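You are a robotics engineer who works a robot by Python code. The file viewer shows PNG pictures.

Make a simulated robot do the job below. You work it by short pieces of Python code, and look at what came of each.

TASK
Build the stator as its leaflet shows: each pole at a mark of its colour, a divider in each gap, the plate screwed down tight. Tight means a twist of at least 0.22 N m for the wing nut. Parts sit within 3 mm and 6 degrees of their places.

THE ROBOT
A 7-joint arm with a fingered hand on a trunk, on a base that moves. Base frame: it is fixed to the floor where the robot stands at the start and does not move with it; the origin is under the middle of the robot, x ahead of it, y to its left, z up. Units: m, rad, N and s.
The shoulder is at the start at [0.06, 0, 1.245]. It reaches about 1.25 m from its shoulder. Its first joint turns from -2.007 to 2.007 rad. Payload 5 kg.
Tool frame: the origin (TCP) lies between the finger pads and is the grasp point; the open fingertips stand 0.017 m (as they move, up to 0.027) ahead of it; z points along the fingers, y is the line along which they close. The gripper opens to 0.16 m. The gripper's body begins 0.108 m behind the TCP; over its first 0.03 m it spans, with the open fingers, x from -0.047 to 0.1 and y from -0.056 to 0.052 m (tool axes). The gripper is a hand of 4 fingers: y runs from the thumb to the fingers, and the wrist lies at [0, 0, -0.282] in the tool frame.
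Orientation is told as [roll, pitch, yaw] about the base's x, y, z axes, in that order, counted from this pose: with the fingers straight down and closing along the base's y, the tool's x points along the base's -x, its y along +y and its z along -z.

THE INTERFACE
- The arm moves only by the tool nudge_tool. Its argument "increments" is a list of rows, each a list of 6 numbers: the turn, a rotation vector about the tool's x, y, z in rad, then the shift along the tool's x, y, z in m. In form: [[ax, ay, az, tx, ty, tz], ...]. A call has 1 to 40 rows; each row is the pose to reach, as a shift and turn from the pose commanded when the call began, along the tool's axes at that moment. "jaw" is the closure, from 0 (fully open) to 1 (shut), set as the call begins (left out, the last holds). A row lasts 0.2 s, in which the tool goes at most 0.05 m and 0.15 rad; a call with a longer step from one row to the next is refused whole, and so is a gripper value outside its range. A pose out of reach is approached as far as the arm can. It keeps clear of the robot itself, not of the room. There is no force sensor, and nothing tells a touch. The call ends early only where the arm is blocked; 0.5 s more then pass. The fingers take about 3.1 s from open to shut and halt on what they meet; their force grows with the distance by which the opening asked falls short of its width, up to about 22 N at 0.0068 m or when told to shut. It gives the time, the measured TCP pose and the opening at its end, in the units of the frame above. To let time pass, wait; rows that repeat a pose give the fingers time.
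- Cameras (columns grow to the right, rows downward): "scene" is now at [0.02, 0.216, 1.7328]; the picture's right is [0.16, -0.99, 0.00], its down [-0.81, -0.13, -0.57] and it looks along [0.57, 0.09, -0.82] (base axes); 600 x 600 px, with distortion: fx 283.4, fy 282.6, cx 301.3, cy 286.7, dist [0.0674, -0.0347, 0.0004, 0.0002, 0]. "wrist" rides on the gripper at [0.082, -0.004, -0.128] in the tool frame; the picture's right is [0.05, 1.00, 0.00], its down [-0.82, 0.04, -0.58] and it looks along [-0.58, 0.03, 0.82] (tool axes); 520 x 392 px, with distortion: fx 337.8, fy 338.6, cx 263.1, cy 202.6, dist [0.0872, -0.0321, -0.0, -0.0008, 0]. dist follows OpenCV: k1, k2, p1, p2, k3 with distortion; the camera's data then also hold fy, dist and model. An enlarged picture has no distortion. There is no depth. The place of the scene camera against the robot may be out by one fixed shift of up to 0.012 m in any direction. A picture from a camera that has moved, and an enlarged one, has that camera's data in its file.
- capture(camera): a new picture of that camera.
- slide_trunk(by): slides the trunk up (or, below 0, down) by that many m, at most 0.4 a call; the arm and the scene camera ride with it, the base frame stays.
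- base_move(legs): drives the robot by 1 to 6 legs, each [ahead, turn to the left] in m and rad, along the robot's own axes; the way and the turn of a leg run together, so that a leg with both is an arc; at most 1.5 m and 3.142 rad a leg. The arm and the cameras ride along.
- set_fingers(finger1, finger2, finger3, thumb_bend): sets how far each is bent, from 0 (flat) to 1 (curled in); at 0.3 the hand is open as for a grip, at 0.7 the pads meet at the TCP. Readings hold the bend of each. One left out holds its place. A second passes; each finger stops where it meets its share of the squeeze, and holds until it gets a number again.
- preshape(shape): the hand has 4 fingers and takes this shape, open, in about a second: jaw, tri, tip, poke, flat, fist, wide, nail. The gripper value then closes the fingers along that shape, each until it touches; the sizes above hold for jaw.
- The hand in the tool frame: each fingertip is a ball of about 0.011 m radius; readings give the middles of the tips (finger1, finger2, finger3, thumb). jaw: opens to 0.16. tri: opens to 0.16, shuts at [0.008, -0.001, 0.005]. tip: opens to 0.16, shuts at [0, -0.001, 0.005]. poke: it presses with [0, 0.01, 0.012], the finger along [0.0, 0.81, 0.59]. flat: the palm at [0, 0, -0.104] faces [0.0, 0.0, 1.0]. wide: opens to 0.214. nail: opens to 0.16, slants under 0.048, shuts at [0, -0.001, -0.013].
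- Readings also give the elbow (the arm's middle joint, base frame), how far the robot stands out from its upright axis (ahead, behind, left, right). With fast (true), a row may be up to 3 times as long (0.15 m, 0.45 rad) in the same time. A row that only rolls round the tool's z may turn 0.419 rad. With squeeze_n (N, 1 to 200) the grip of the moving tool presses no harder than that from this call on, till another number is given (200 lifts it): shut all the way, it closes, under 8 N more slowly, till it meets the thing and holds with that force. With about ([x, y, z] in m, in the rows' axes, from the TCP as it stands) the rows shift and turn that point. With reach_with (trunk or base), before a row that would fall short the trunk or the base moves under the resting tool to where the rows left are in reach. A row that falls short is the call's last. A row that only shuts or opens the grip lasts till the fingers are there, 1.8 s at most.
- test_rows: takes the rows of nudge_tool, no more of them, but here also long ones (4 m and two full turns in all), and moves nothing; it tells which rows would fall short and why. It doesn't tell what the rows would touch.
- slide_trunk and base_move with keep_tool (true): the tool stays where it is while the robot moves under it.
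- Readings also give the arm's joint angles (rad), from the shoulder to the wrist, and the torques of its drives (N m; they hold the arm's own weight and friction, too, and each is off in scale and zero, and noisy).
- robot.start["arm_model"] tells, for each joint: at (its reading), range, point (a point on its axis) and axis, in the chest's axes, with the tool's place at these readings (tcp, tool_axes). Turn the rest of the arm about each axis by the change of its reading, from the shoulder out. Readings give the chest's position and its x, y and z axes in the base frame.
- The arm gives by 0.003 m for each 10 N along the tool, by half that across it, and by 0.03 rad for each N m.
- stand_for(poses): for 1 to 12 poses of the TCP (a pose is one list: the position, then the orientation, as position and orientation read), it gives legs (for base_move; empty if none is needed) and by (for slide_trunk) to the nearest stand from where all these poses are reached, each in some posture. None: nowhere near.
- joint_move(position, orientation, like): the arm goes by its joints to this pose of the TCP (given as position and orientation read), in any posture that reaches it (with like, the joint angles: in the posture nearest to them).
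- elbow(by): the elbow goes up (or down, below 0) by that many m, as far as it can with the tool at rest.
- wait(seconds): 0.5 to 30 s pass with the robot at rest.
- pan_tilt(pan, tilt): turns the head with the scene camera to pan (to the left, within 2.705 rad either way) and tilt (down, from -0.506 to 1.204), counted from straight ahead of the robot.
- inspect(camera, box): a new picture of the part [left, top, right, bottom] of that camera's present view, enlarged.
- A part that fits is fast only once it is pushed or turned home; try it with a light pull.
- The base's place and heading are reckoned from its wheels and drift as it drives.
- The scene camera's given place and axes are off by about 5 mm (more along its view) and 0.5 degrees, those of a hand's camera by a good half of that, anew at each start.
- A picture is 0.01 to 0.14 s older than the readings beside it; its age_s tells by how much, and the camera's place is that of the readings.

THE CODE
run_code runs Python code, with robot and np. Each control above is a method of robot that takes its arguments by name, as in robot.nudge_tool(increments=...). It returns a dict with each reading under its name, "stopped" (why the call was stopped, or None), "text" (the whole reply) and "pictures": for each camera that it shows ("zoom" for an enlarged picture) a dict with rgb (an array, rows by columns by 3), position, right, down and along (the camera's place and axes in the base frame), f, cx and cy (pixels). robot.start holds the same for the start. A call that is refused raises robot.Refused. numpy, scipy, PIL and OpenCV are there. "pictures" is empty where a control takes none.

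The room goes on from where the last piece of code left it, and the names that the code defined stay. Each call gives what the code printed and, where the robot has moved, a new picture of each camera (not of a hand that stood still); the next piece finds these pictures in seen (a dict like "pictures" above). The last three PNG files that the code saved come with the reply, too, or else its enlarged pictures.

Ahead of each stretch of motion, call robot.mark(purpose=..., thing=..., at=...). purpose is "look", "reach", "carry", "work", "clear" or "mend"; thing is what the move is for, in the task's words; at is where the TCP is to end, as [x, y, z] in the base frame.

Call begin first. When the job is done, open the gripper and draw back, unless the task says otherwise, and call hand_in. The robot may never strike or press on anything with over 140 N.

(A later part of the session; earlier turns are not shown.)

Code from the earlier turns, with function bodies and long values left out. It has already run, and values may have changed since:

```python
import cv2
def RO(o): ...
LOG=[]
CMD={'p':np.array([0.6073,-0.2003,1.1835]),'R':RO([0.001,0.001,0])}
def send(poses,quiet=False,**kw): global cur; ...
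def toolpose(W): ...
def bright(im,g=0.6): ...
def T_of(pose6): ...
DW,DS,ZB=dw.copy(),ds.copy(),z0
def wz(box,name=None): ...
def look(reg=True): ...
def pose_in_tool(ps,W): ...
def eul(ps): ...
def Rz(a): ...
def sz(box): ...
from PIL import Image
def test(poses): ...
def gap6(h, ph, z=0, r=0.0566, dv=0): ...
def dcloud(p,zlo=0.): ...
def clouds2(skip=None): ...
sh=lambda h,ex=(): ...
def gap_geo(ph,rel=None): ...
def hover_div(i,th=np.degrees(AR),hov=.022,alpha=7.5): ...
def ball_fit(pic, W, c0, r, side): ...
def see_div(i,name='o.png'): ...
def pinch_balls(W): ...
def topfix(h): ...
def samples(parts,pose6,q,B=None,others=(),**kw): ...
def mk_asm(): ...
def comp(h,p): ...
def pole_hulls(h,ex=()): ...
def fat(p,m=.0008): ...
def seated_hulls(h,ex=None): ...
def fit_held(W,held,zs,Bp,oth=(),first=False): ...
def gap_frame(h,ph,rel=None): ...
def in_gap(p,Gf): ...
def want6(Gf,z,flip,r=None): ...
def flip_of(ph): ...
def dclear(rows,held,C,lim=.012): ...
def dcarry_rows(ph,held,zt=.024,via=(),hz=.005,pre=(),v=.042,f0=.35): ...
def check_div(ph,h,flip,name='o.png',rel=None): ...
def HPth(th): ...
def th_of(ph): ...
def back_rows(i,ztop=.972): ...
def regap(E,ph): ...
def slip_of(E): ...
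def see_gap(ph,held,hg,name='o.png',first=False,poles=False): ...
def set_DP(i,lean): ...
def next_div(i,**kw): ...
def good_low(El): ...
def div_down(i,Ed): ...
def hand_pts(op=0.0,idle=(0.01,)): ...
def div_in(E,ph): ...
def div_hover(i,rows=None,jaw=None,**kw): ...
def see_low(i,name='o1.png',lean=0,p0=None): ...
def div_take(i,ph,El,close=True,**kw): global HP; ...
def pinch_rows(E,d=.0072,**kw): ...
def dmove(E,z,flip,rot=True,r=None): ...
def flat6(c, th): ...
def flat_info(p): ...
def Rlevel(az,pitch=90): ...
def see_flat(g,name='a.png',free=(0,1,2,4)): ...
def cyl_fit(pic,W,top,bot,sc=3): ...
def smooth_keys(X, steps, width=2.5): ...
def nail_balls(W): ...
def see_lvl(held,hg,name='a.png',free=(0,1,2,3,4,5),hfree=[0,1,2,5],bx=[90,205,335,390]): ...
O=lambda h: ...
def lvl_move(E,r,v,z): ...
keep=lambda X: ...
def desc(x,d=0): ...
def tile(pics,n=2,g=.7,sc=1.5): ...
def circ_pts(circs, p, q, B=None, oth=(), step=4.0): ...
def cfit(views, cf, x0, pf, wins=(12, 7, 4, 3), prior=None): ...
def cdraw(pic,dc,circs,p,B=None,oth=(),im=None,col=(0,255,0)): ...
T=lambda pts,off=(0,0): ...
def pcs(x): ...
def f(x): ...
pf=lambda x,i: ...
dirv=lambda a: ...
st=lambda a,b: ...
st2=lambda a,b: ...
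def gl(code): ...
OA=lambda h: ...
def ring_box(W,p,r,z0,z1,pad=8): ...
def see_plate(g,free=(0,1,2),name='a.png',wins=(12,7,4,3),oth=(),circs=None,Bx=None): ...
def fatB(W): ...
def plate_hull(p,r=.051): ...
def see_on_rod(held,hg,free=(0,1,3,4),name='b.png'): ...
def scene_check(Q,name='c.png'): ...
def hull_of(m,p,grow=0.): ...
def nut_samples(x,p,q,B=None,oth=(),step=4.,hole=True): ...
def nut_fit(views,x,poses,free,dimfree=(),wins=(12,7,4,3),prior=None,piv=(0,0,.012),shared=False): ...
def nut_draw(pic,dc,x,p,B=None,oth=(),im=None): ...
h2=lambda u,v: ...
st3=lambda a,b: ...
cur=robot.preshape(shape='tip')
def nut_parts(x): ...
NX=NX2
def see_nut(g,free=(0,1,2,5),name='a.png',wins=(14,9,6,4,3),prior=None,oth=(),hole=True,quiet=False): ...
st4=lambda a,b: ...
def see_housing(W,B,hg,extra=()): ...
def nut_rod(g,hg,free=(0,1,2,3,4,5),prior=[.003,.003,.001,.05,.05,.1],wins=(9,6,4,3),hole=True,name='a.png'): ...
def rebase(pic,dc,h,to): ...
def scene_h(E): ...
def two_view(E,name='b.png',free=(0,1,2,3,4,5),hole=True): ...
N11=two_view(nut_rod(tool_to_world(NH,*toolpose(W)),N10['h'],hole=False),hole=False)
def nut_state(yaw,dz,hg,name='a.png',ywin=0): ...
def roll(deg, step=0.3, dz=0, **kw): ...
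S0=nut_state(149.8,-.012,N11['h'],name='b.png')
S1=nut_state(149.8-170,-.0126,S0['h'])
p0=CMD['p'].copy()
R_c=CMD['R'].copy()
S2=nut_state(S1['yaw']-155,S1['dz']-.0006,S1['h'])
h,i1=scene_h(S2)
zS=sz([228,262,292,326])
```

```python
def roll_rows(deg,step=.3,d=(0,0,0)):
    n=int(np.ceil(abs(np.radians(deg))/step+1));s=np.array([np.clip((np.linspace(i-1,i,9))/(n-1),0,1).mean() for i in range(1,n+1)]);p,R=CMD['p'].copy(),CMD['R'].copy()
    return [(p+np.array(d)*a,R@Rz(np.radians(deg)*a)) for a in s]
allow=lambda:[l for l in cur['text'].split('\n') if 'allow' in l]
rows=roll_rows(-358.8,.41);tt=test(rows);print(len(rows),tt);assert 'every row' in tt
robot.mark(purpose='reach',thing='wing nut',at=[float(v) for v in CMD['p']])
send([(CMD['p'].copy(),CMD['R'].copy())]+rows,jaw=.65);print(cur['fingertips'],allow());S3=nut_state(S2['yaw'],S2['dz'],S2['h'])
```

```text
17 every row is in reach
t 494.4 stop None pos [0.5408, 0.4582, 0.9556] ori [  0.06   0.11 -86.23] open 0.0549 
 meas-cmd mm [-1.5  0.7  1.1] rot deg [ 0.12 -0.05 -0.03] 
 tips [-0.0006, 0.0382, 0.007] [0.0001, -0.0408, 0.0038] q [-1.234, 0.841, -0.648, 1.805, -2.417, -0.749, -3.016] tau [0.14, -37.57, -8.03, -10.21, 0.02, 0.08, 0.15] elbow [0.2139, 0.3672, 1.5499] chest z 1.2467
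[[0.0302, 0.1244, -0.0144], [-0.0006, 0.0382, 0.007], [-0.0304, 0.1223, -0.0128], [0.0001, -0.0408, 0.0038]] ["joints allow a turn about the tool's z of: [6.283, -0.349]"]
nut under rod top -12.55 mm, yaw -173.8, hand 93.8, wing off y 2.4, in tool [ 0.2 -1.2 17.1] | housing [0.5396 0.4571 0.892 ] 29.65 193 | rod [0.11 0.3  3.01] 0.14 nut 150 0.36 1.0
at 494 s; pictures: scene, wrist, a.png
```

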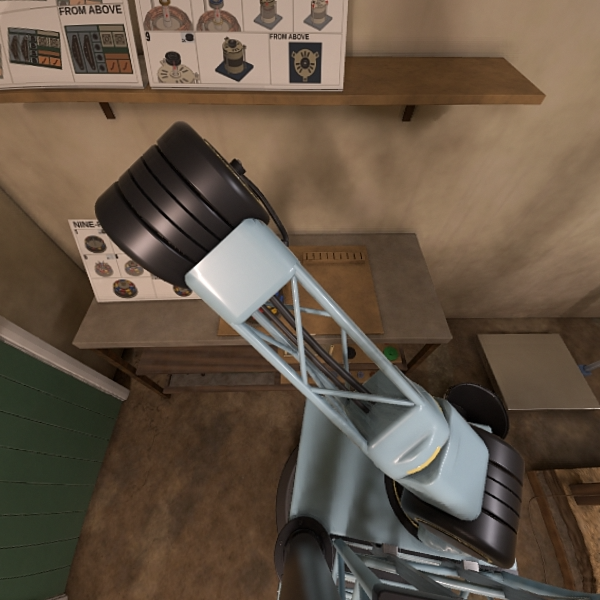

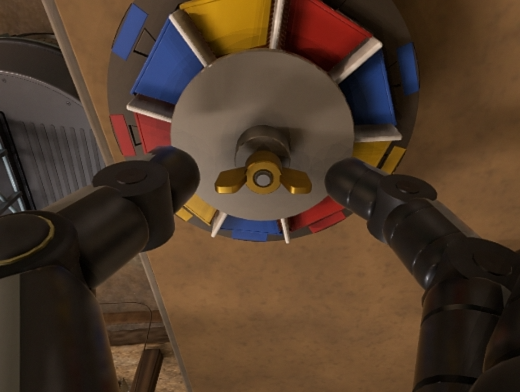

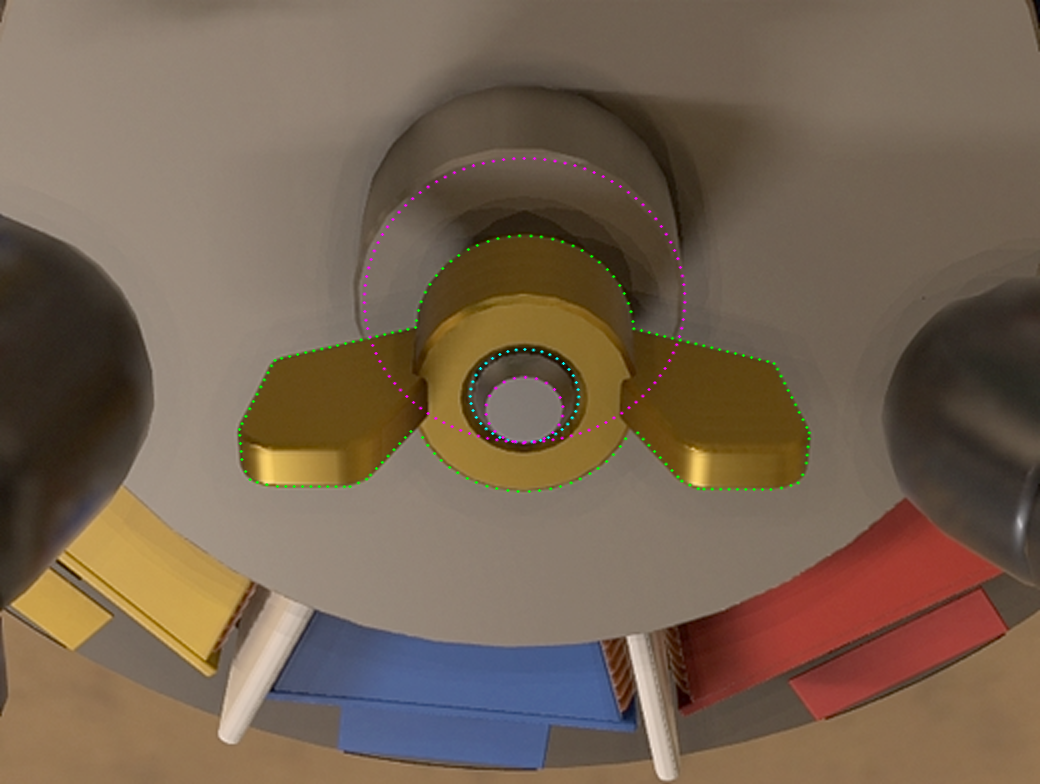

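```python
def regrip(S,z=.0185,sq=7,jaw=.80):
    R,t=T_of(S['held']);ang=np.arctan(R[0,0]/R[1,0]);d=CMD['R']@(t-np.array([.001,-.0015,z]));d[:2]*=.6;d[2]*=.8
    p,Rc=CMD['p']+d,CMD['R']@Rz(-ang);print('fix',np.round(d*1000,1),round(np.degrees(ang),1))
    if abs(ang)>np.radians(1.2) or np.linalg.norm(d)>.0009: send([(p,Rc)],quiet=True)
    send([(CMD['p'].copy(),CMD['R'].copy())],jaw=jaw,squeeze_n=sq,quiet=True);print(cur['fingertips'],cur['opening'])
regrip(S3);S4=nut_state(S3['yaw'],S3['dz'],S3['h'],name='b.png')
R,t=T_of(S4['held']);assert .034<cur['opening']<.041 and abs(np.degrees(np.arctan(R[0,0]/R[1,0])))<2.5
robot.mark(purpose='work',thing='wing nut',at=[float(v) for v in CMD['p']-[0,0,.00125]])
rows=roll_rows(360,.33,(0,0,-.00125));tt=test(rows);print(tt);assert 'every row' in tt
send(rows,fast=True);print(cur['fingertips'],allow());S5=nut_state(S4['yaw']-360,S4['dz']-.00125,S4['h'])
```

```text
fix [ 0.2 -0.5  1.1] 2.4
[[0.0301, 0.1132, -0.005], [-0.0007, 0.0282, 0.006], [-0.0302, 0.111, -0.0045], [0.0002, -0.0333, 0.0044]] 0.0374
nut under rod top -12.57 mm, yaw -173.7, hand 96.3, wing off y 0.0, in tool [ 2.5 -2.1 17.1] | housing [0.5399 0.4582 0.892 ] 29.73 222 | rod [-0.    0.27  3.01] 0.13 nut 109 0.37 1.0
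every row is in reach
t 501.0 stop None pos [0.542, 0.4568, 0.9532] ori [  0.    -0.23 -84.  ] open 0.0374 
 meas-cmd mm [-0.5 -0.3 -1.2] rot deg [-0.23 -0.02 -0.16] 
 tips [-0.0007, 0.0282, 0.006] [-0.0001, -0.0319, 0.0036] q [-1.59, 1.349, -1.358, 1.803, -1.747, -1.316, 2.871] tau [-0.12, -38.27, -17.32, -3.48, 0.14, 0.43, 0.17] elbow [0.094, 0.4895, 1.3424] chest z 1.2434
[[0.0304, 0.0991, 0.0029], [-0.0007, 0.0282, 0.006], [-0.0297, 0.0947, 0.0052], [-0.0001, -0.0319, 0.0036]] ["joints allow a turn about the tool's z of: [0.0, -6.283]"]
nut under rod top -13.81 mm, yaw -532.4, hand 96.0, wing off y 1.5, in tool [ 2.2 -1.9 17.2] | housing [0.5395 0.4587 0.8913] 29.4 197 | rod [0.05 0.2  3.01] 0.18 nut 115 0.36 0.98
at 501 s; pictures: scene, wrist, b.png, a.png
```

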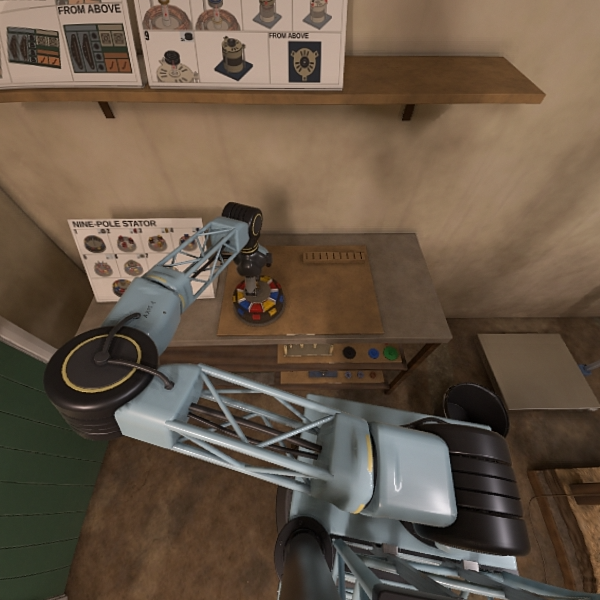

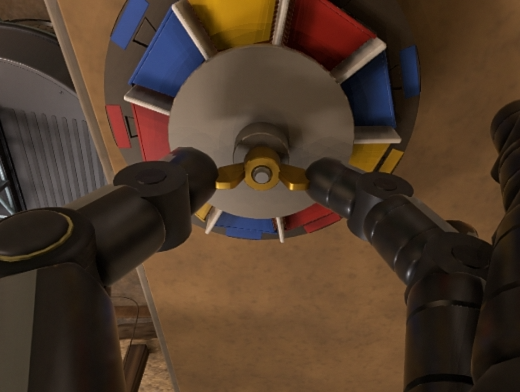

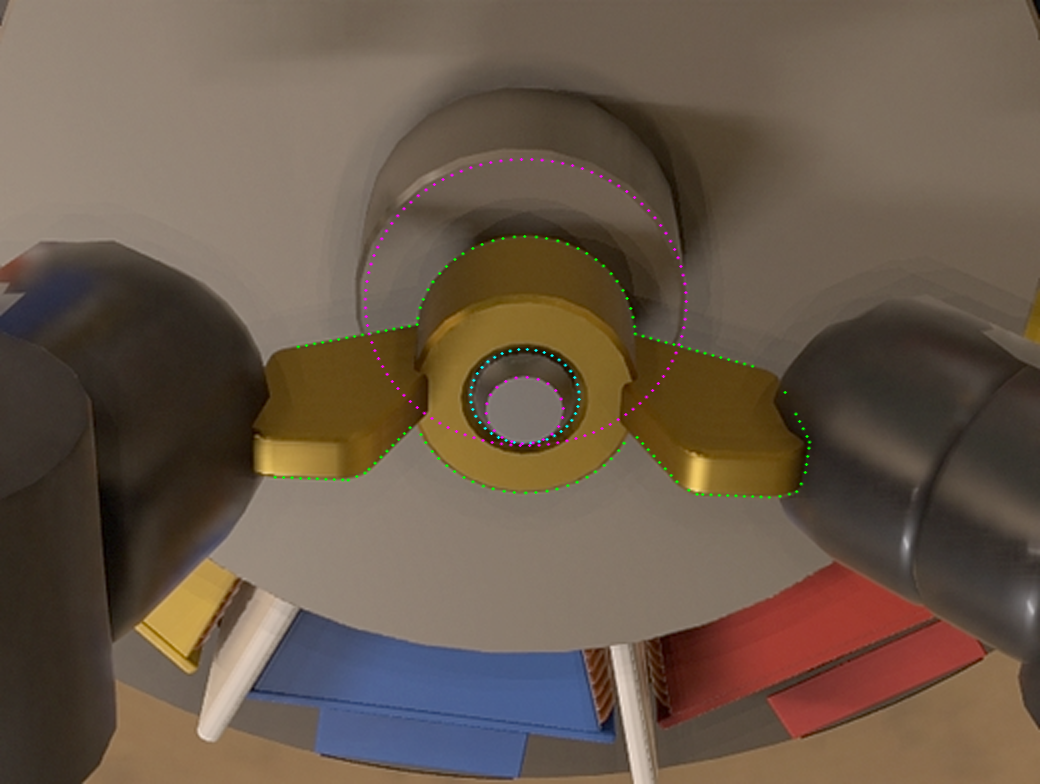

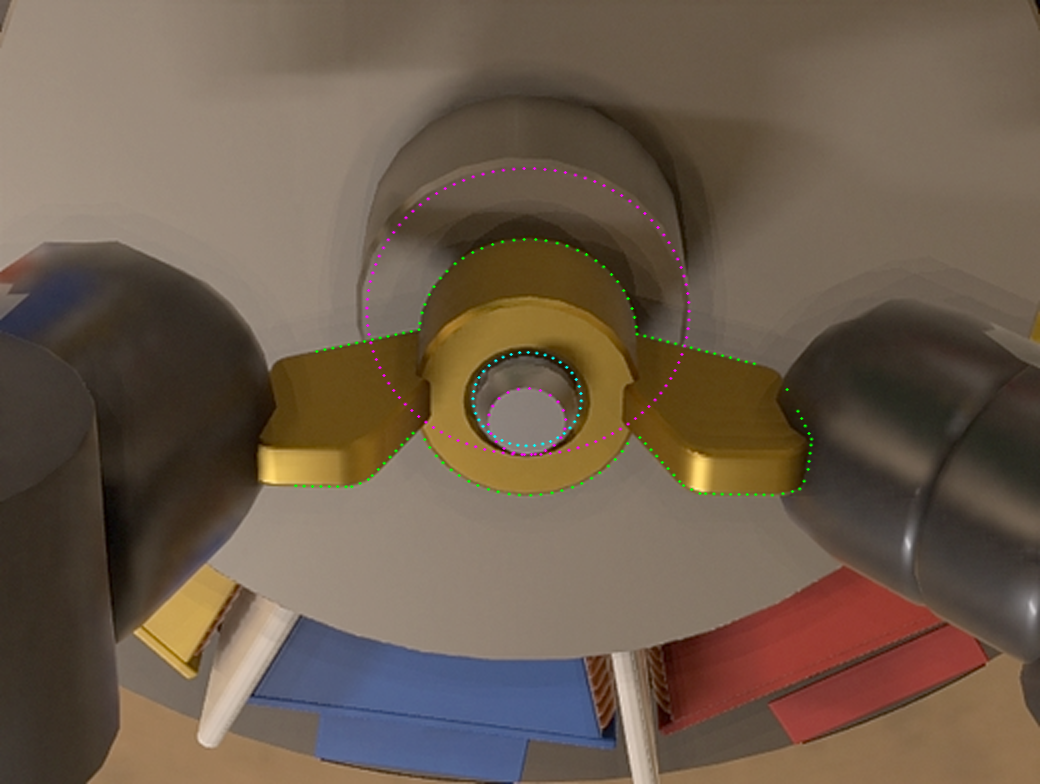

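```python
def wind_back(S,deg=360):
    R,t=T_of(S['held']);ang=np.degrees(np.arctan(R[0,0]/R[1,0]));rows=roll_rows(-deg-ang+.3,.41);tt=test(rows);assert 'every row' in tt,tt
    robot.mark(purpose='reach',thing='wing nut',at=[float(v) for v in CMD['p']])
    send([(CMD['p'].copy(),CMD['R'].copy())]+rows,jaw=.65);print(allow());return nut_state(S['yaw'],S['dz'],S['h'],name='b.png')
S6=wind_back(S5);R,t=T_of(S6['held']);ang=np.degrees(np.arctan(R[0,0]/R[1,0]))
assert abs(ang)<1.6 and abs(t[0]-.001)<.0017 and abs(t[1]+.0015)<.002
robot.mark(purpose='work',thing='wing nut',at=[float(v) for v in CMD['p']-[0,0,.00125]])
send([(CMD['p'].copy(),CMD['R'].copy())],jaw=.80,squeeze_n=7,quiet=True);print(cur['fingertips'],cur['opening']);assert .034<cur['opening']<.041
rows=roll_rows(362,.33,(0,0,-.00125));tt=test(rows);assert 'every row' in tt,tt
send(rows,fast=True);print(cur['fingertips'],allow());S7=nut_state(S6['yaw']-361,S6['dz']-.00125,S6['h'])
```

```text
t 506.9 stop None pos [0.5427, 0.4559, 0.9536] ori [  0.23  -0.23 -82.68] open 0.0548 
 meas-cmd mm [ 0.2 -1.2 -0.8] rot deg [-0.2  -0.26 -0.06] 
 tips [0.0, 0.0381, 0.0063] [0.0007, -0.0403, 0.0035] q [-1.175, 0.813, -0.562, 1.806, -2.51, -0.707, -3.009] tau [-0.17, -38.37, -6.72, -10.12, -0.15, 0.23, 0.12] elbow [0.2322, 0.3508, 1.5627] chest z 1.2453
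["joints allow a turn about the tool's z of: [6.283, -0.175]"]
nut under rod top -13.81 mm, yaw -532.3, hand 97.4, wing off y 0.3, in tool [ 3.3 -2.1 17. ] | housing [0.5399 0.4582 0.8926] 29.87 214 | rod [0.21 0.41 3.  ] 0.19 nut 149 0.37 0.99
Traceback (most recent call last):
  File "code327", line 6, in <module>
    assert abs(ang)<1.6 and abs(t[0]-.001)<.0017 and abs(t[1]+.0015)<.002
           ^^^^^^^^^^^^^^^^^^^^^^^^^^^^^^^^^^^^^^^^^^^^^^^^^^^^^^^^^^^^^^
AssertionError
at 507 s; pictures: scene, wrist, b.png
```

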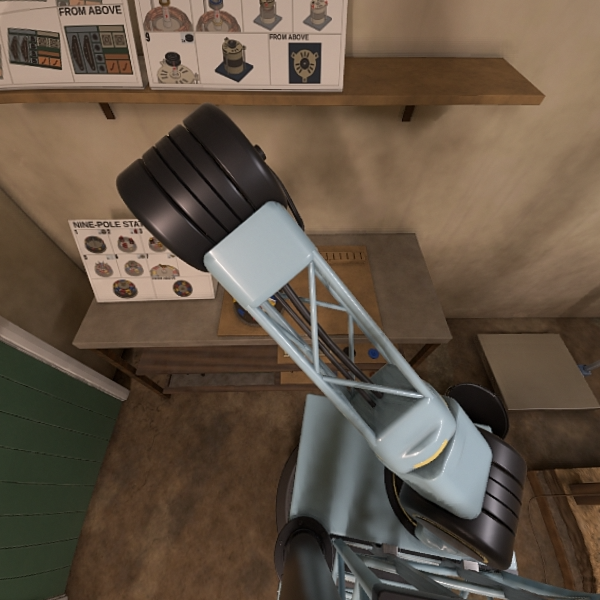

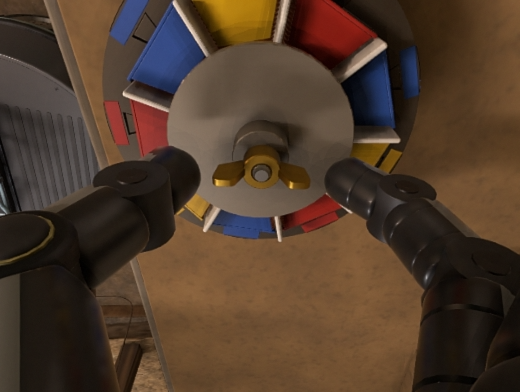

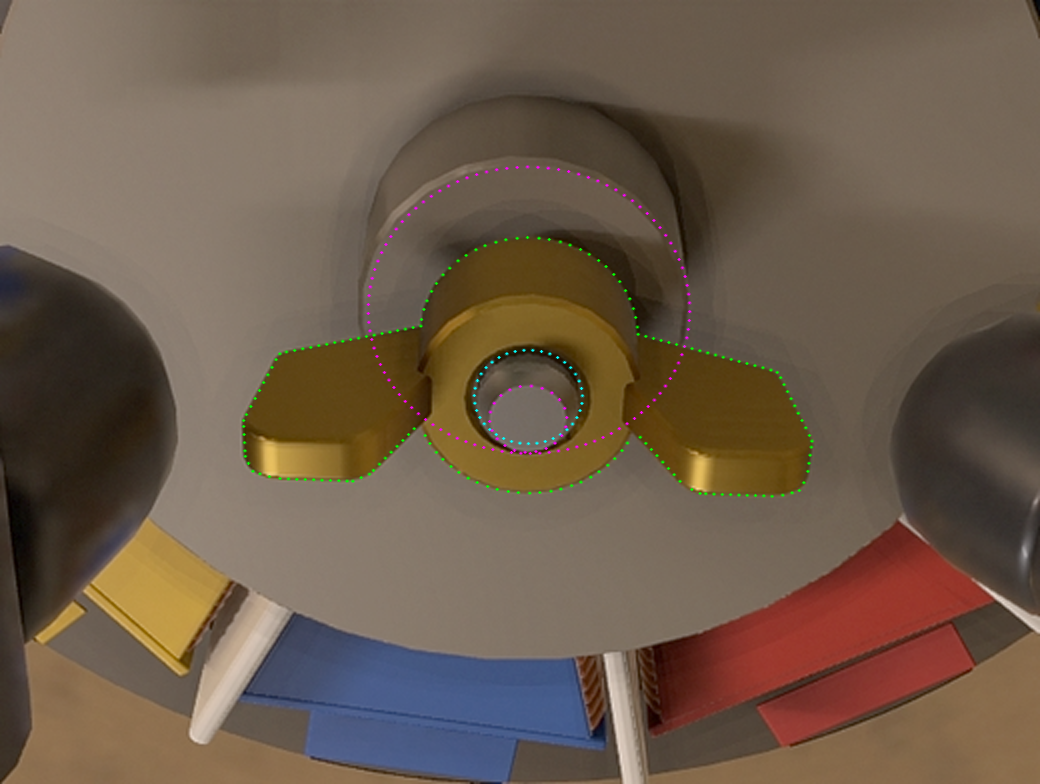

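```python
send([(CMD['p']+CMD['R']@[.0014,-.0003,-.0008],CMD['R'].copy())],quiet=True);S6=nut_state(S6['yaw'],S6['dz'],S6['h'],name='b.png');R,t=T_of(S6['held'])
assert abs(t[0]-.001)<.0017 and abs(t[1]+.0015)<.002
robot.mark(purpose='work',thing='wing nut',at=[float(v) for v in CMD['p']-[0,0,.00125]])
send([(CMD['p'].copy(),CMD['R'].copy())],jaw=.80,squeeze_n=7,quiet=True);print(cur['fingertips'],cur['opening']);assert .034<cur['opening']<.041
rows=roll_rows(362,.33,(0,0,-.00125));tt=test(rows);assert 'every row' in tt,tt
send(rows,fast=True);print(cur['fingertips'],allow());S7=nut_state(S6['yaw']-361,S6['dz']-.00125,S6['h'])
```

```text
nut under rod top -13.83 mm, yaw -532.4, hand 97.5, wing off y 0.1, in tool [ 1.1 -3.6 18.7] | housing [0.5396 0.4589 0.8904] 29.8 173 | rod [0.06 0.33 3.01] 0.17 nut 147 0.37 1.0
Traceback (most recent call last):
  File "code328", line 2, in <module>
    assert abs(t[0]-.001)<.0017 and abs(t[1]+.0015)<.002
           ^^^^^^^^^^^^^^^^^^^^^^^^^^^^^^^^^^^^^^^^^^^^^
AssertionError
at 507 s; pictures: scene, wrist, b.png
```

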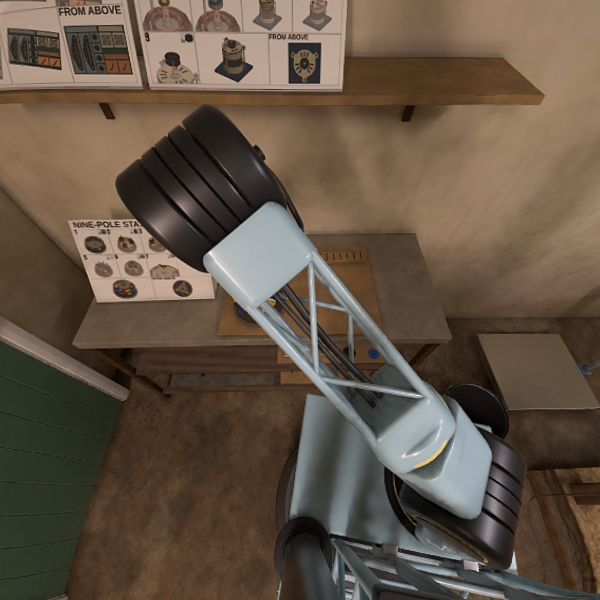

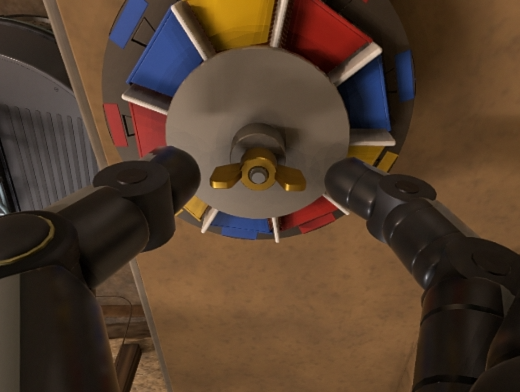

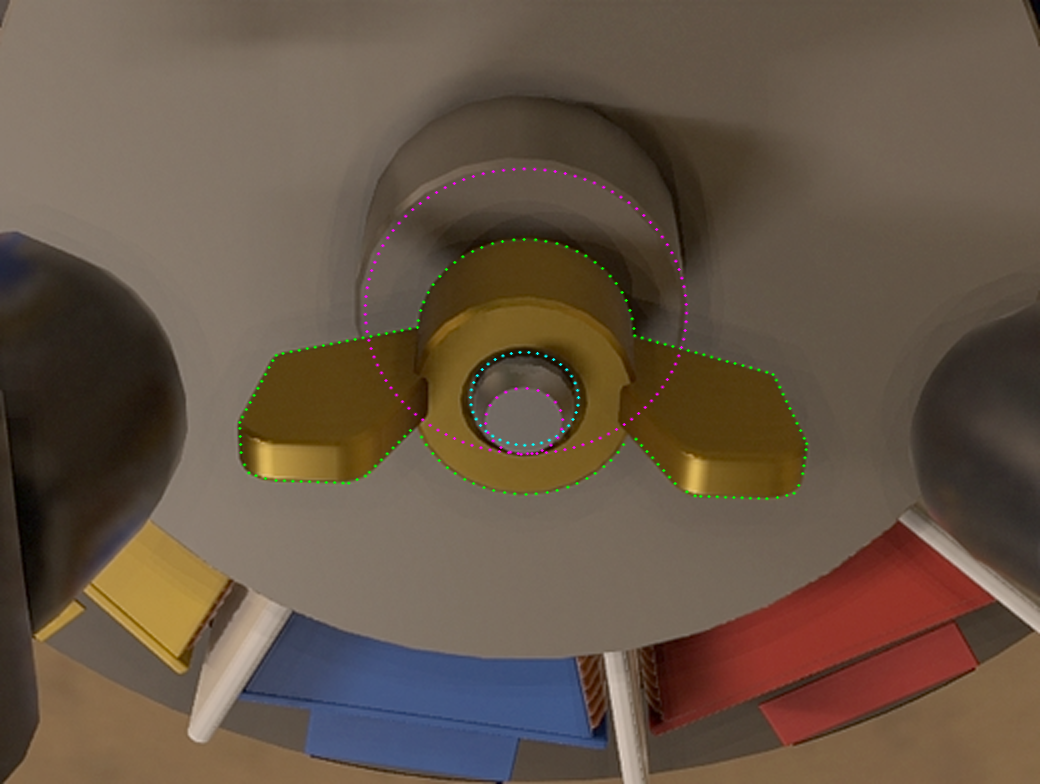

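```python
robot.mark(purpose='work',thing='wing nut',at=[float(v) for v in CMD['p']-[0,0,.00125]])
send([(CMD['p'].copy(),CMD['R'].copy())],jaw=.80,squeeze_n=7,quiet=True);print(cur['fingertips'],cur['opening'],CMD['p']);assert .034<cur['opening']<.041
rows=roll_rows(362,.33,CMD['R']@[0,-.0005,.00125]);tt=test(rows);assert 'every row' in tt,tt
send(rows,fast=True);print(cur['fingertips'],allow());S7=nut_state(S6['yaw']-361,S6['dz']-.00125,S6['h'])
```

```text
[[0.0302, 0.1115, -0.0049], [0.0002, 0.0283, 0.0054], [-0.0302, 0.1109, -0.0033], [-0.0003, -0.034, 0.0037]] 0.0398 [0.5421 0.4584 0.9552]
t 513.4 stop None pos [0.5402, 0.4577, 0.9534] ori [  0.    -0.23 -85.14] open 0.039 
 meas-cmd mm [-1.4 -0.7 -0.5] rot deg [-0.23 -0.02 -0.53] 
 tips [0.0007, 0.0291, 0.0057] [0.0002, -0.0324, 0.0039] q [-1.592, 1.344, -1.354, 1.803, -1.751, -1.311, 2.894] tau [-0.91, -37.55, -15.94, -1.68, 0.0, -0.49, 0.03] elbow [0.0906, 0.4902, 1.3475] chest z 1.244
[[0.0302, 0.0944, 0.0044], [0.0007, 0.0291, 0.0057], [-0.0295, 0.0947, 0.0048], [0.0002, -0.0324, 0.0039]] ["joints allow a turn about the tool's z of: [0.0, -6.283]"]
nut under rod top -15.05 mm, yaw -893.0, hand 94.9, wing off y 2.1, in tool [ 1.4 -1.3 18.6] | housing [0.5395 0.459  0.8922] 29.52 222 | rod [0.   0.19 3.  ] 0.11 nut 114 0.34 0.99
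at 513 s; pictures: scene, wrist, a.png
```

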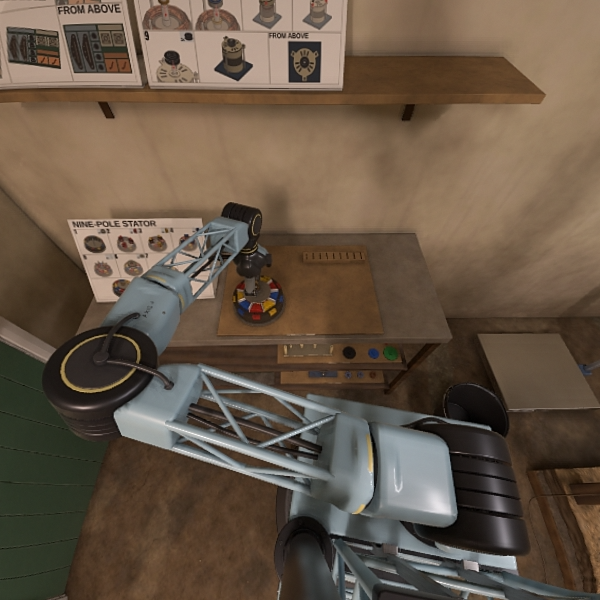

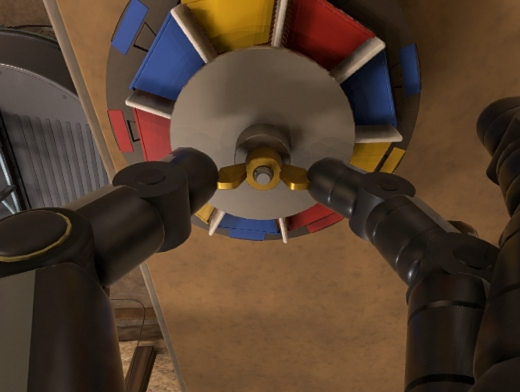

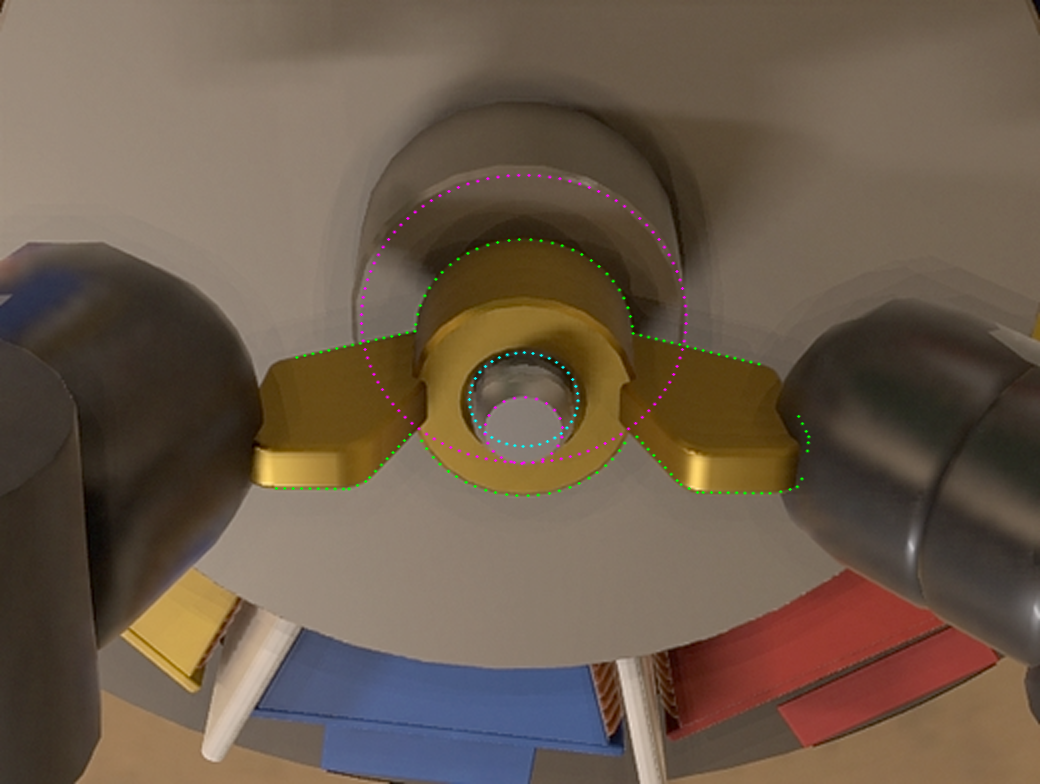

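```python
S8=wind_back(S7);R,t=T_of(S8['held']);ang=np.degrees(np.arctan(R[0,0]/R[1,0]))
if abs(ang)<1.6 and abs(t[0]-.001)<.0018 and abs(t[1]+.0015)<.0028:
    robot.mark(purpose='work',thing='wing nut',at=[float(v) for v in CMD['p']-[0,0,.00125]])
    send([(CMD['p'].copy(),CMD['R'].copy())],jaw=.80,squeeze_n=7,quiet=True);print(cur['fingertips'],cur['opening']);assert .034<cur['opening']<.041
    rows=roll_rows(361,.33,(0,0,-.00125));tt=test(rows);assert 'every row' in tt,tt
    send(rows,fast=True);print(cur['fingertips'],allow());S9=nut_state(S8['yaw']-360,S8['dz']-.00125,S8['h'])
```

```text
t 519.1 stop None pos [0.5404, 0.4582, 0.9532] ori [  0.11  -0.11 -82.62] open 0.0564 
 meas-cmd mm [-1.2 -0.2 -0.7] rot deg [-0.1  -0.13  0.19] 
 tips [-0.0002, 0.0388, 0.0075] [-0.0001, -0.0414, 0.0041] q [-1.189, 0.819, -0.579, 1.803, -2.492, -0.716, -3.021] tau [-0.41, -38.04, -6.69, -8.87, 0.15, 0.01, 0.18] elbow [0.2237, 0.3516, 1.5605] chest z 1.2455
["joints allow a turn about the tool's z of: [6.283, -0.175]"]
nut under rod top -15.06 mm, yaw -892.7, hand 97.4, wing off y -0.1, in tool [ 0.7 -1.5 18.8] | housing [0.5405 0.4587 0.8914] 30.05 182 | rod [0.1  0.32 3.  ] 0.12 nut 145 0.37 1.0
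[[0.03, 0.112, -0.0039], [0.0, 0.0287, 0.0064], [-0.0304, 0.1093, -0.0014], [-0.0001, -0.0327, 0.0043]] 0.0397
t 525.0 stop None pos [0.542, 0.458, 0.952] ori [ -0.11   0.06 -83.94] open 0.0387 
 meas-cmd mm [ 0.4 -0.4 -0.7] rot deg [ 0.04  0.12 -0.13] 
 tips [-0.0002, 0.0288, 0.0062] [0.0001, -0.0328, 0.0043] q [-1.588, 1.344, -1.349, 1.801, -1.745, -1.309, 2.869] tau [-0.49, -37.62, -16.24, -4.28, 0.23, 0.2, 0.07] elbow [0.0957, 0.4896, 1.3461] chest z 1.2435
[[0.0305, 0.0953, 0.0044], [-0.0002, 0.0288, 0.0062], [-0.0297, 0.1034, 0.0022], [0.0001, -0.0328, 0.0043]] ["joints allow a turn about the tool's z of: [0.0, -6.283]"]
nut under rod top -16.33 mm, yaw -1252.3, hand 96.1, wing off y 1.6, in tool [ 1.1 -2.1 18.4] | housing [0.5389 0.4582 0.8916] 28.92 199 | rod [ 0.16 -0.09  2.99] 0.16 nut 103 0.28 1.0
at 525 s; pictures: scene, wrist, b.png, a.png
```

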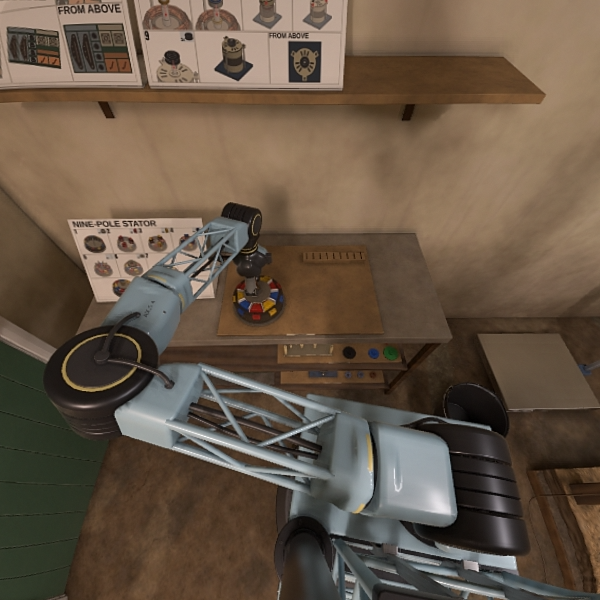

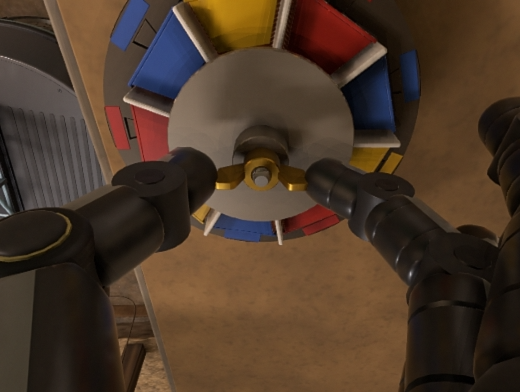

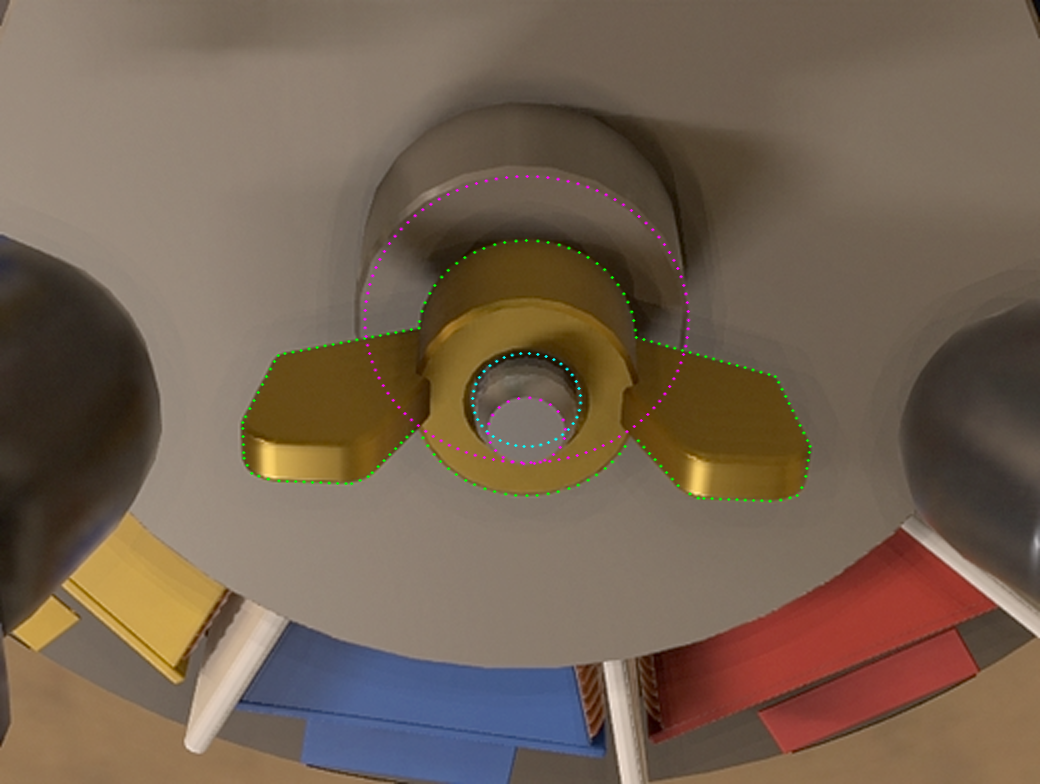

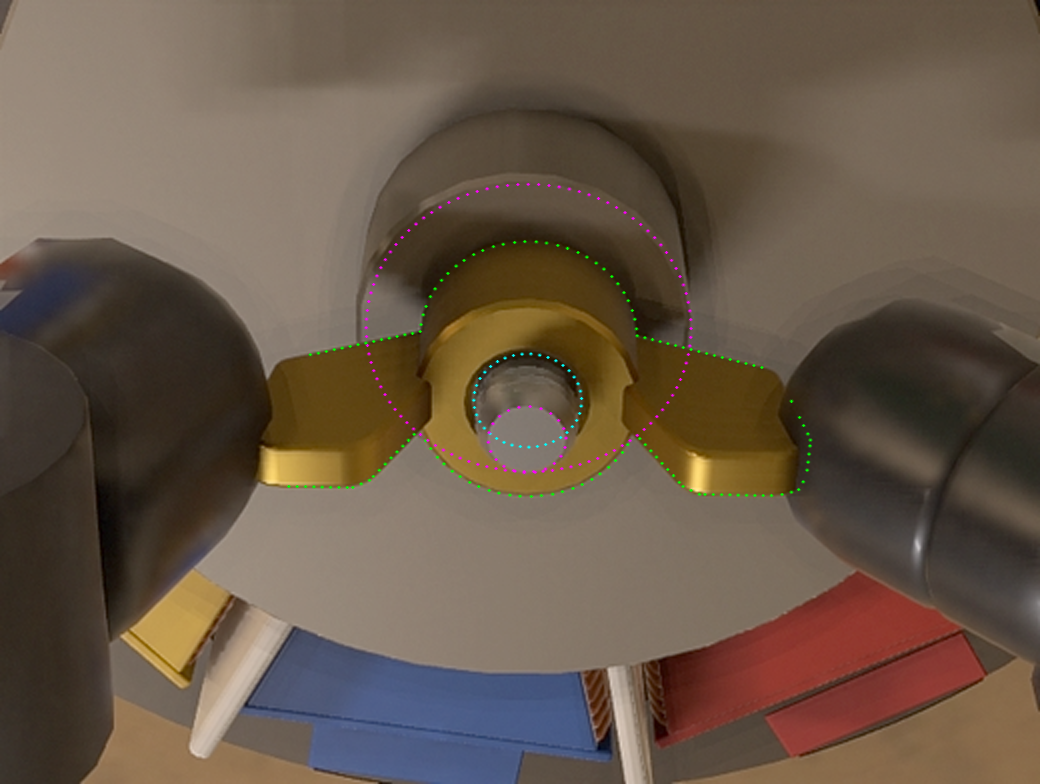

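```python
rows=roll_rows(-231.6,.41);tt=test(rows);assert 'every row' in tt,tt
robot.mark(purpose='reach',thing='wing nut',at=[float(v) for v in CMD['p']])
send([(CMD['p'].copy(),CMD['R'].copy())]+rows,jaw=.65);print(allow());S10=nut_state(S9['yaw'],S9['dz'],S9['h'],name='b.png')
R,t=T_of(S10['held']);ang=np.degrees(np.arctan(R[0,0]/R[1,0]));TAU0=[LOG[i][2]['joint torques'][6] for i in range(-30,0)];print(np.mean(TAU0),np.std(TAU0))
if abs(ang+50)<3 and np.linalg.norm(t[:2]-[.001,-.0015])<.0025:
    send([(CMD['p'].copy(),CMD['R'].copy())],jaw=.872,squeeze_n=200);print(cur['fingertips']);S11=nut_state(S10['yaw'],S10['dz'],S10['h'])
```

```text
t 529.5 stop None pos [0.5416, 0.4567, 0.9514] ori [  0.17   0.   147.94] open 0.0561 
 meas-cmd mm [ 0.  -1.7 -1.3] rot deg [-0.15  0.09  0.15] 
 tips [-0.0004, 0.0369, 0.0061] [0.0005, -0.0407, 0.0033] q [-1.45, 1.038, -1.004, 1.801, -2.065, -0.972, -1.047] tau [0.36, -38.31, -12.46, -7.69, -0.14, 0.09, 0.19] elbow [0.1484, 0.434, 1.477] chest z 1.2437
["joints allow a turn about the tool's z of: [4.189, -2.443]"]
nut under rod top -16.32 mm, yaw -1252.6, hand -32.1, wing off y -50.5, in tool [ 1.6 -0.4 17.8] | housing [0.5422 0.4571 0.8918] 29.69 239 | rod [ 0.12 -0.17  3.  ] 0.12 nut 133 0.18 1.0
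0.11566666666666665 0.060974493756724944
t 531.3 stop None pos [0.5417, 0.4571, 0.9511] ori [  0.23  -0.17 147.59] open 0.0207 
 meas-cmd mm [ 0.1 -1.3 -1.6] rot deg [-0.1   0.27 -0.19] 
 tips [0.0, 0.0218, 0.0075] [0.0004, -0.0219, 0.0045] q [-1.45, 1.038, -1.005, 1.801, -2.063, -0.972, -1.04] tau [-1.6, -36.77, -11.85, -6.75, -0.21, 0.19, 0.05] elbow [0.1508, 0.4353, 1.4764] chest z 1.2437
[[0.03, 0.1237, -0.0124], [0.0, 0.0218, 0.0075], [-0.0301, 0.1262, -0.0147], [0.0004, -0.0219, 0.0045]]
nut under rod top -16.31 mm, yaw -1252.5, hand -32.3, wing off y -50.2, in tool [ 1.9 -0.5 18. ] | housing [0.5419 0.4585 0.8918] 29.81 163 | rod [ 0.22 -0.2   2.99] 0.11 nut 124 0.19 0.99
at 531 s; pictures: scene, wrist, b.png, a.png
```

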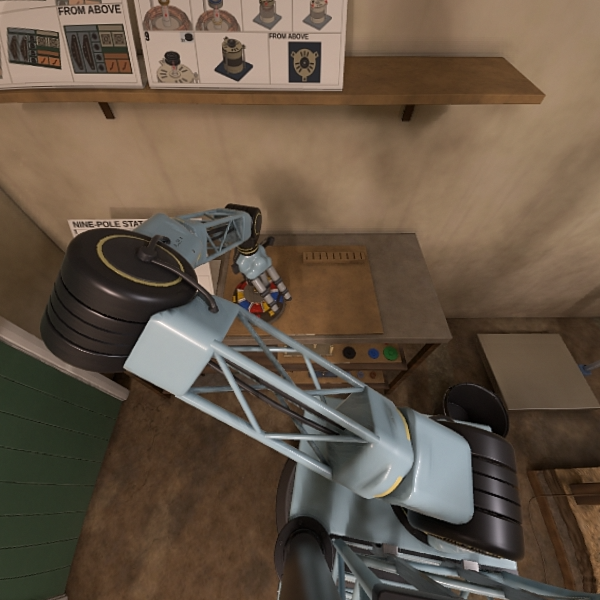

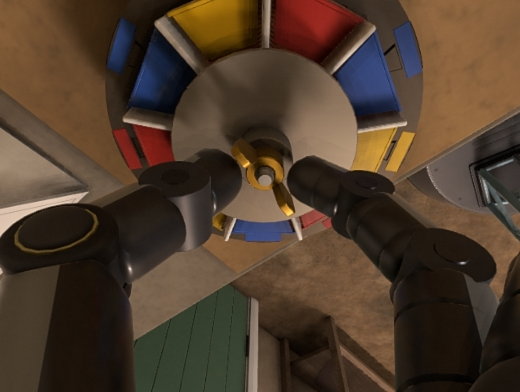

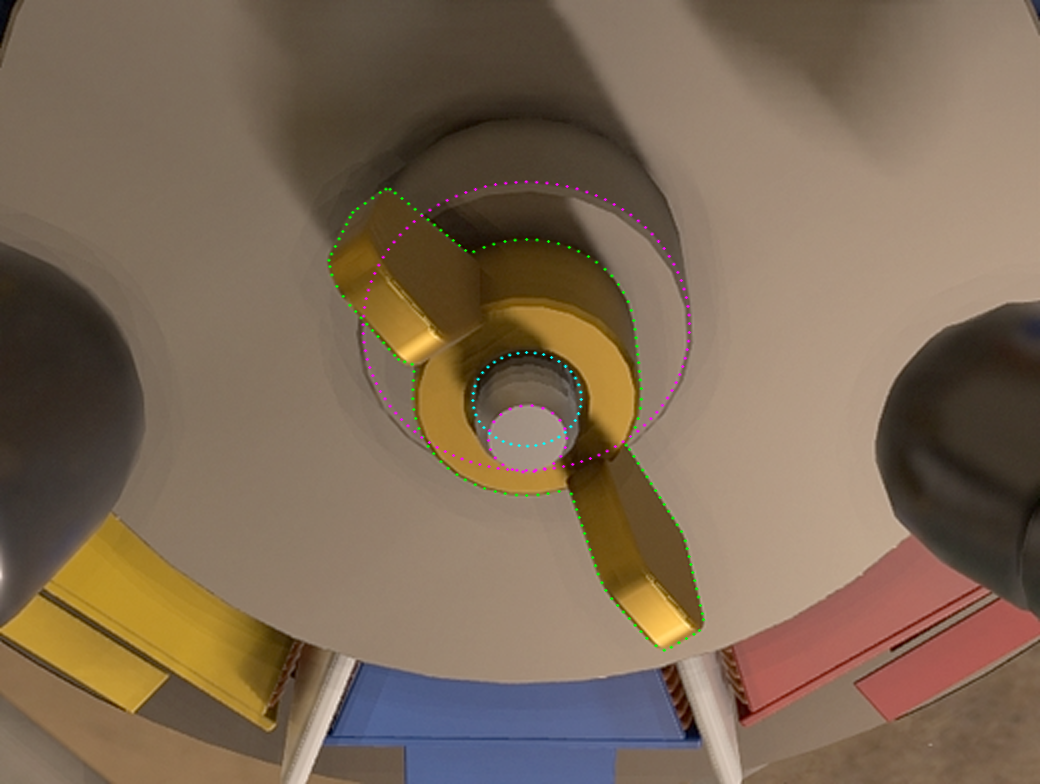

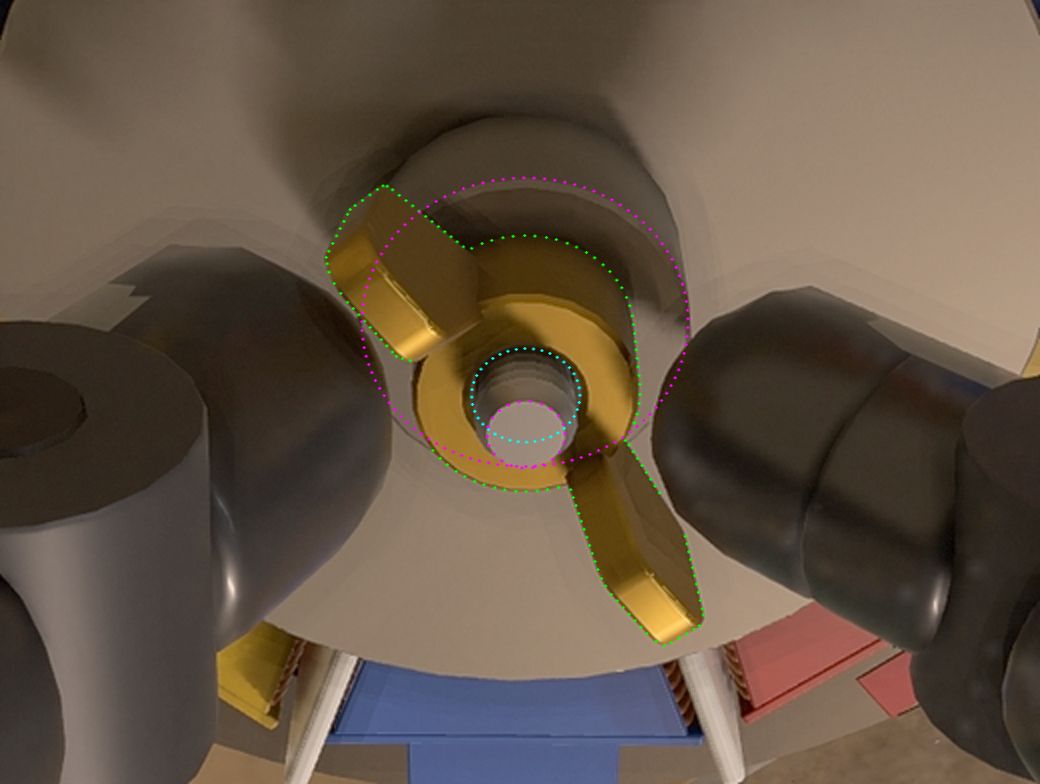

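```python
robot.mark(purpose='work',thing='wing nut',at=[float(v) for v in CMD['p']])
STEPS=[]
def tstep(deg,S):
    send(roll_rows(deg,.14),quiet=True);R,t=T_of(S['held']);off=-np.degrees(np.arctan(R[0,0]/R[1,0]));mv=max(0,deg-max(0,off-40))
    E=nut_state(S['yaw']-mv*.8,S['dz'],S['h']);R,t=T_of(E['held']);E['lag']=np.degrees(np.arctan(R[0,0]/R[1,0]));E['tau']=cur['joint torques'][6]
    print('  turned hand',deg,'nut',round(S['yaw']-E['yaw'],1),'tau7',E['tau'],'tau',cur['joint torques'],'tips',cur['fingertips'][1],cur['fingertips'][3],'stop',cur['stopped']);STEPS.append((deg,E['yaw'],E['lag'],E['tau']));return E
S12=tstep(24,S11)
```

```text
nut under rod top -16.34 mm, yaw -1260.3, hand -56.1, wing off y -34.2, in tool [ 2.3 -0.7 18.6] | housing [0.5413 0.457  0.8913] 29.29 163 | rod [ 0.18 -0.26  3.  ] 0.11 nut 87 0.34 0.99
  turned hand 24 nut 7.9 tau7 0.15 tau [-0.25, -37.52, -13.26, -7.94, -0.05, -0.08, 0.15] tips [-0.0001, 0.0218, 0.0064] [0.0002, -0.0227, 0.0045] stop None
at 532 s; pictures: scene, wrist, a.png
```

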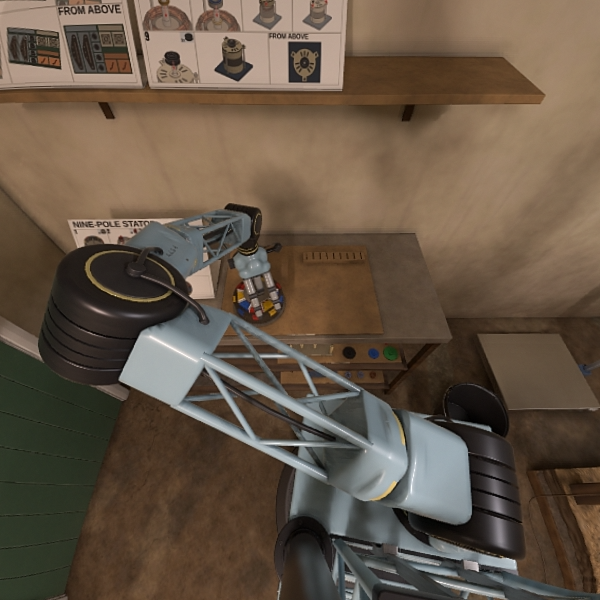

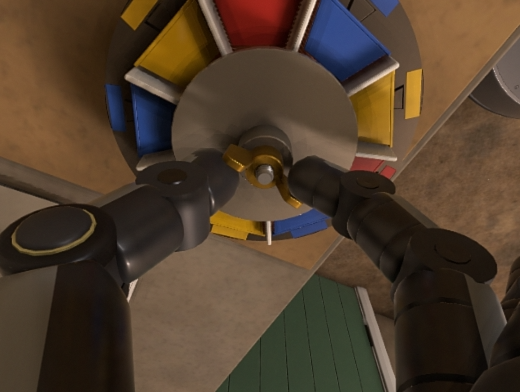

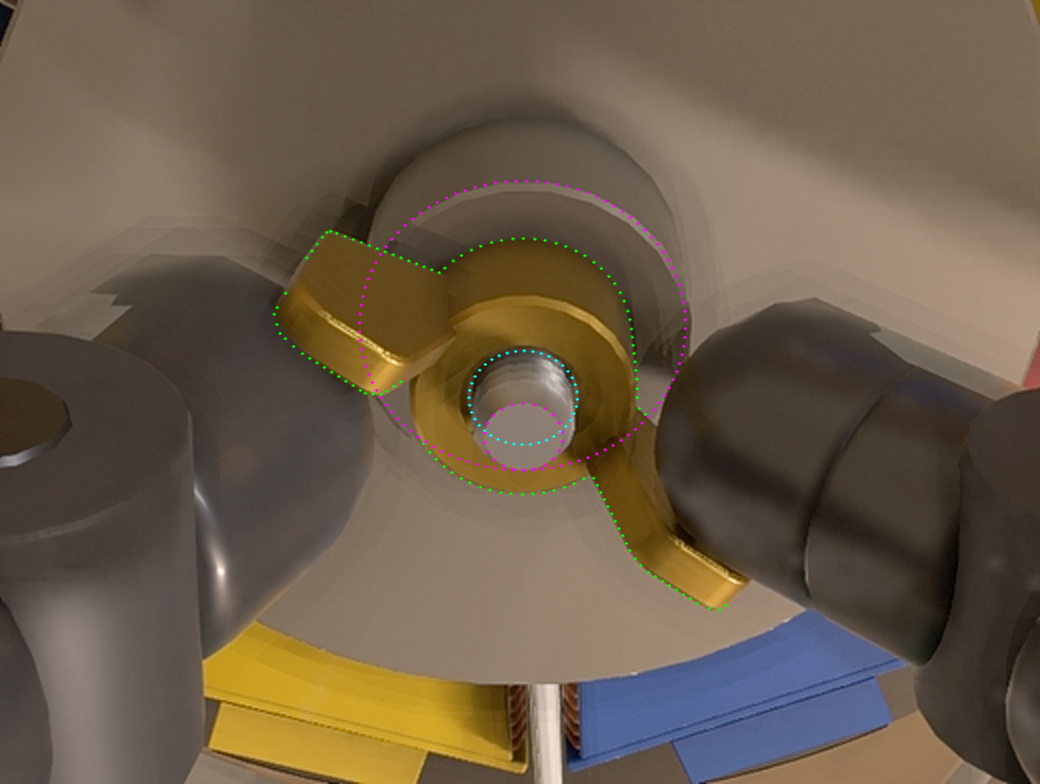

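```python
S13=tstep(12,S12)
```

```text
nut under rod top -16.45 mm, yaw -1271.4, hand -67.9, wing off y -33.5, in tool [ 2.2 -0.6 18.9] | housing [0.5426 0.4561 0.8911] 29.74 271 | rod [-0.11 -0.2   3.01] 0.09 nut 82 0.33 0.94
  turned hand 12 nut 11.1 tau7 0.15 tau [0.35, -37.86, -13.15, -5.19, -0.23, 0.08, 0.15] tips [-0.0001, 0.0218, 0.0064] [0.0002, -0.0227, 0.0045] stop None
at 534 s; pictures: scene, wrist, a.png
```

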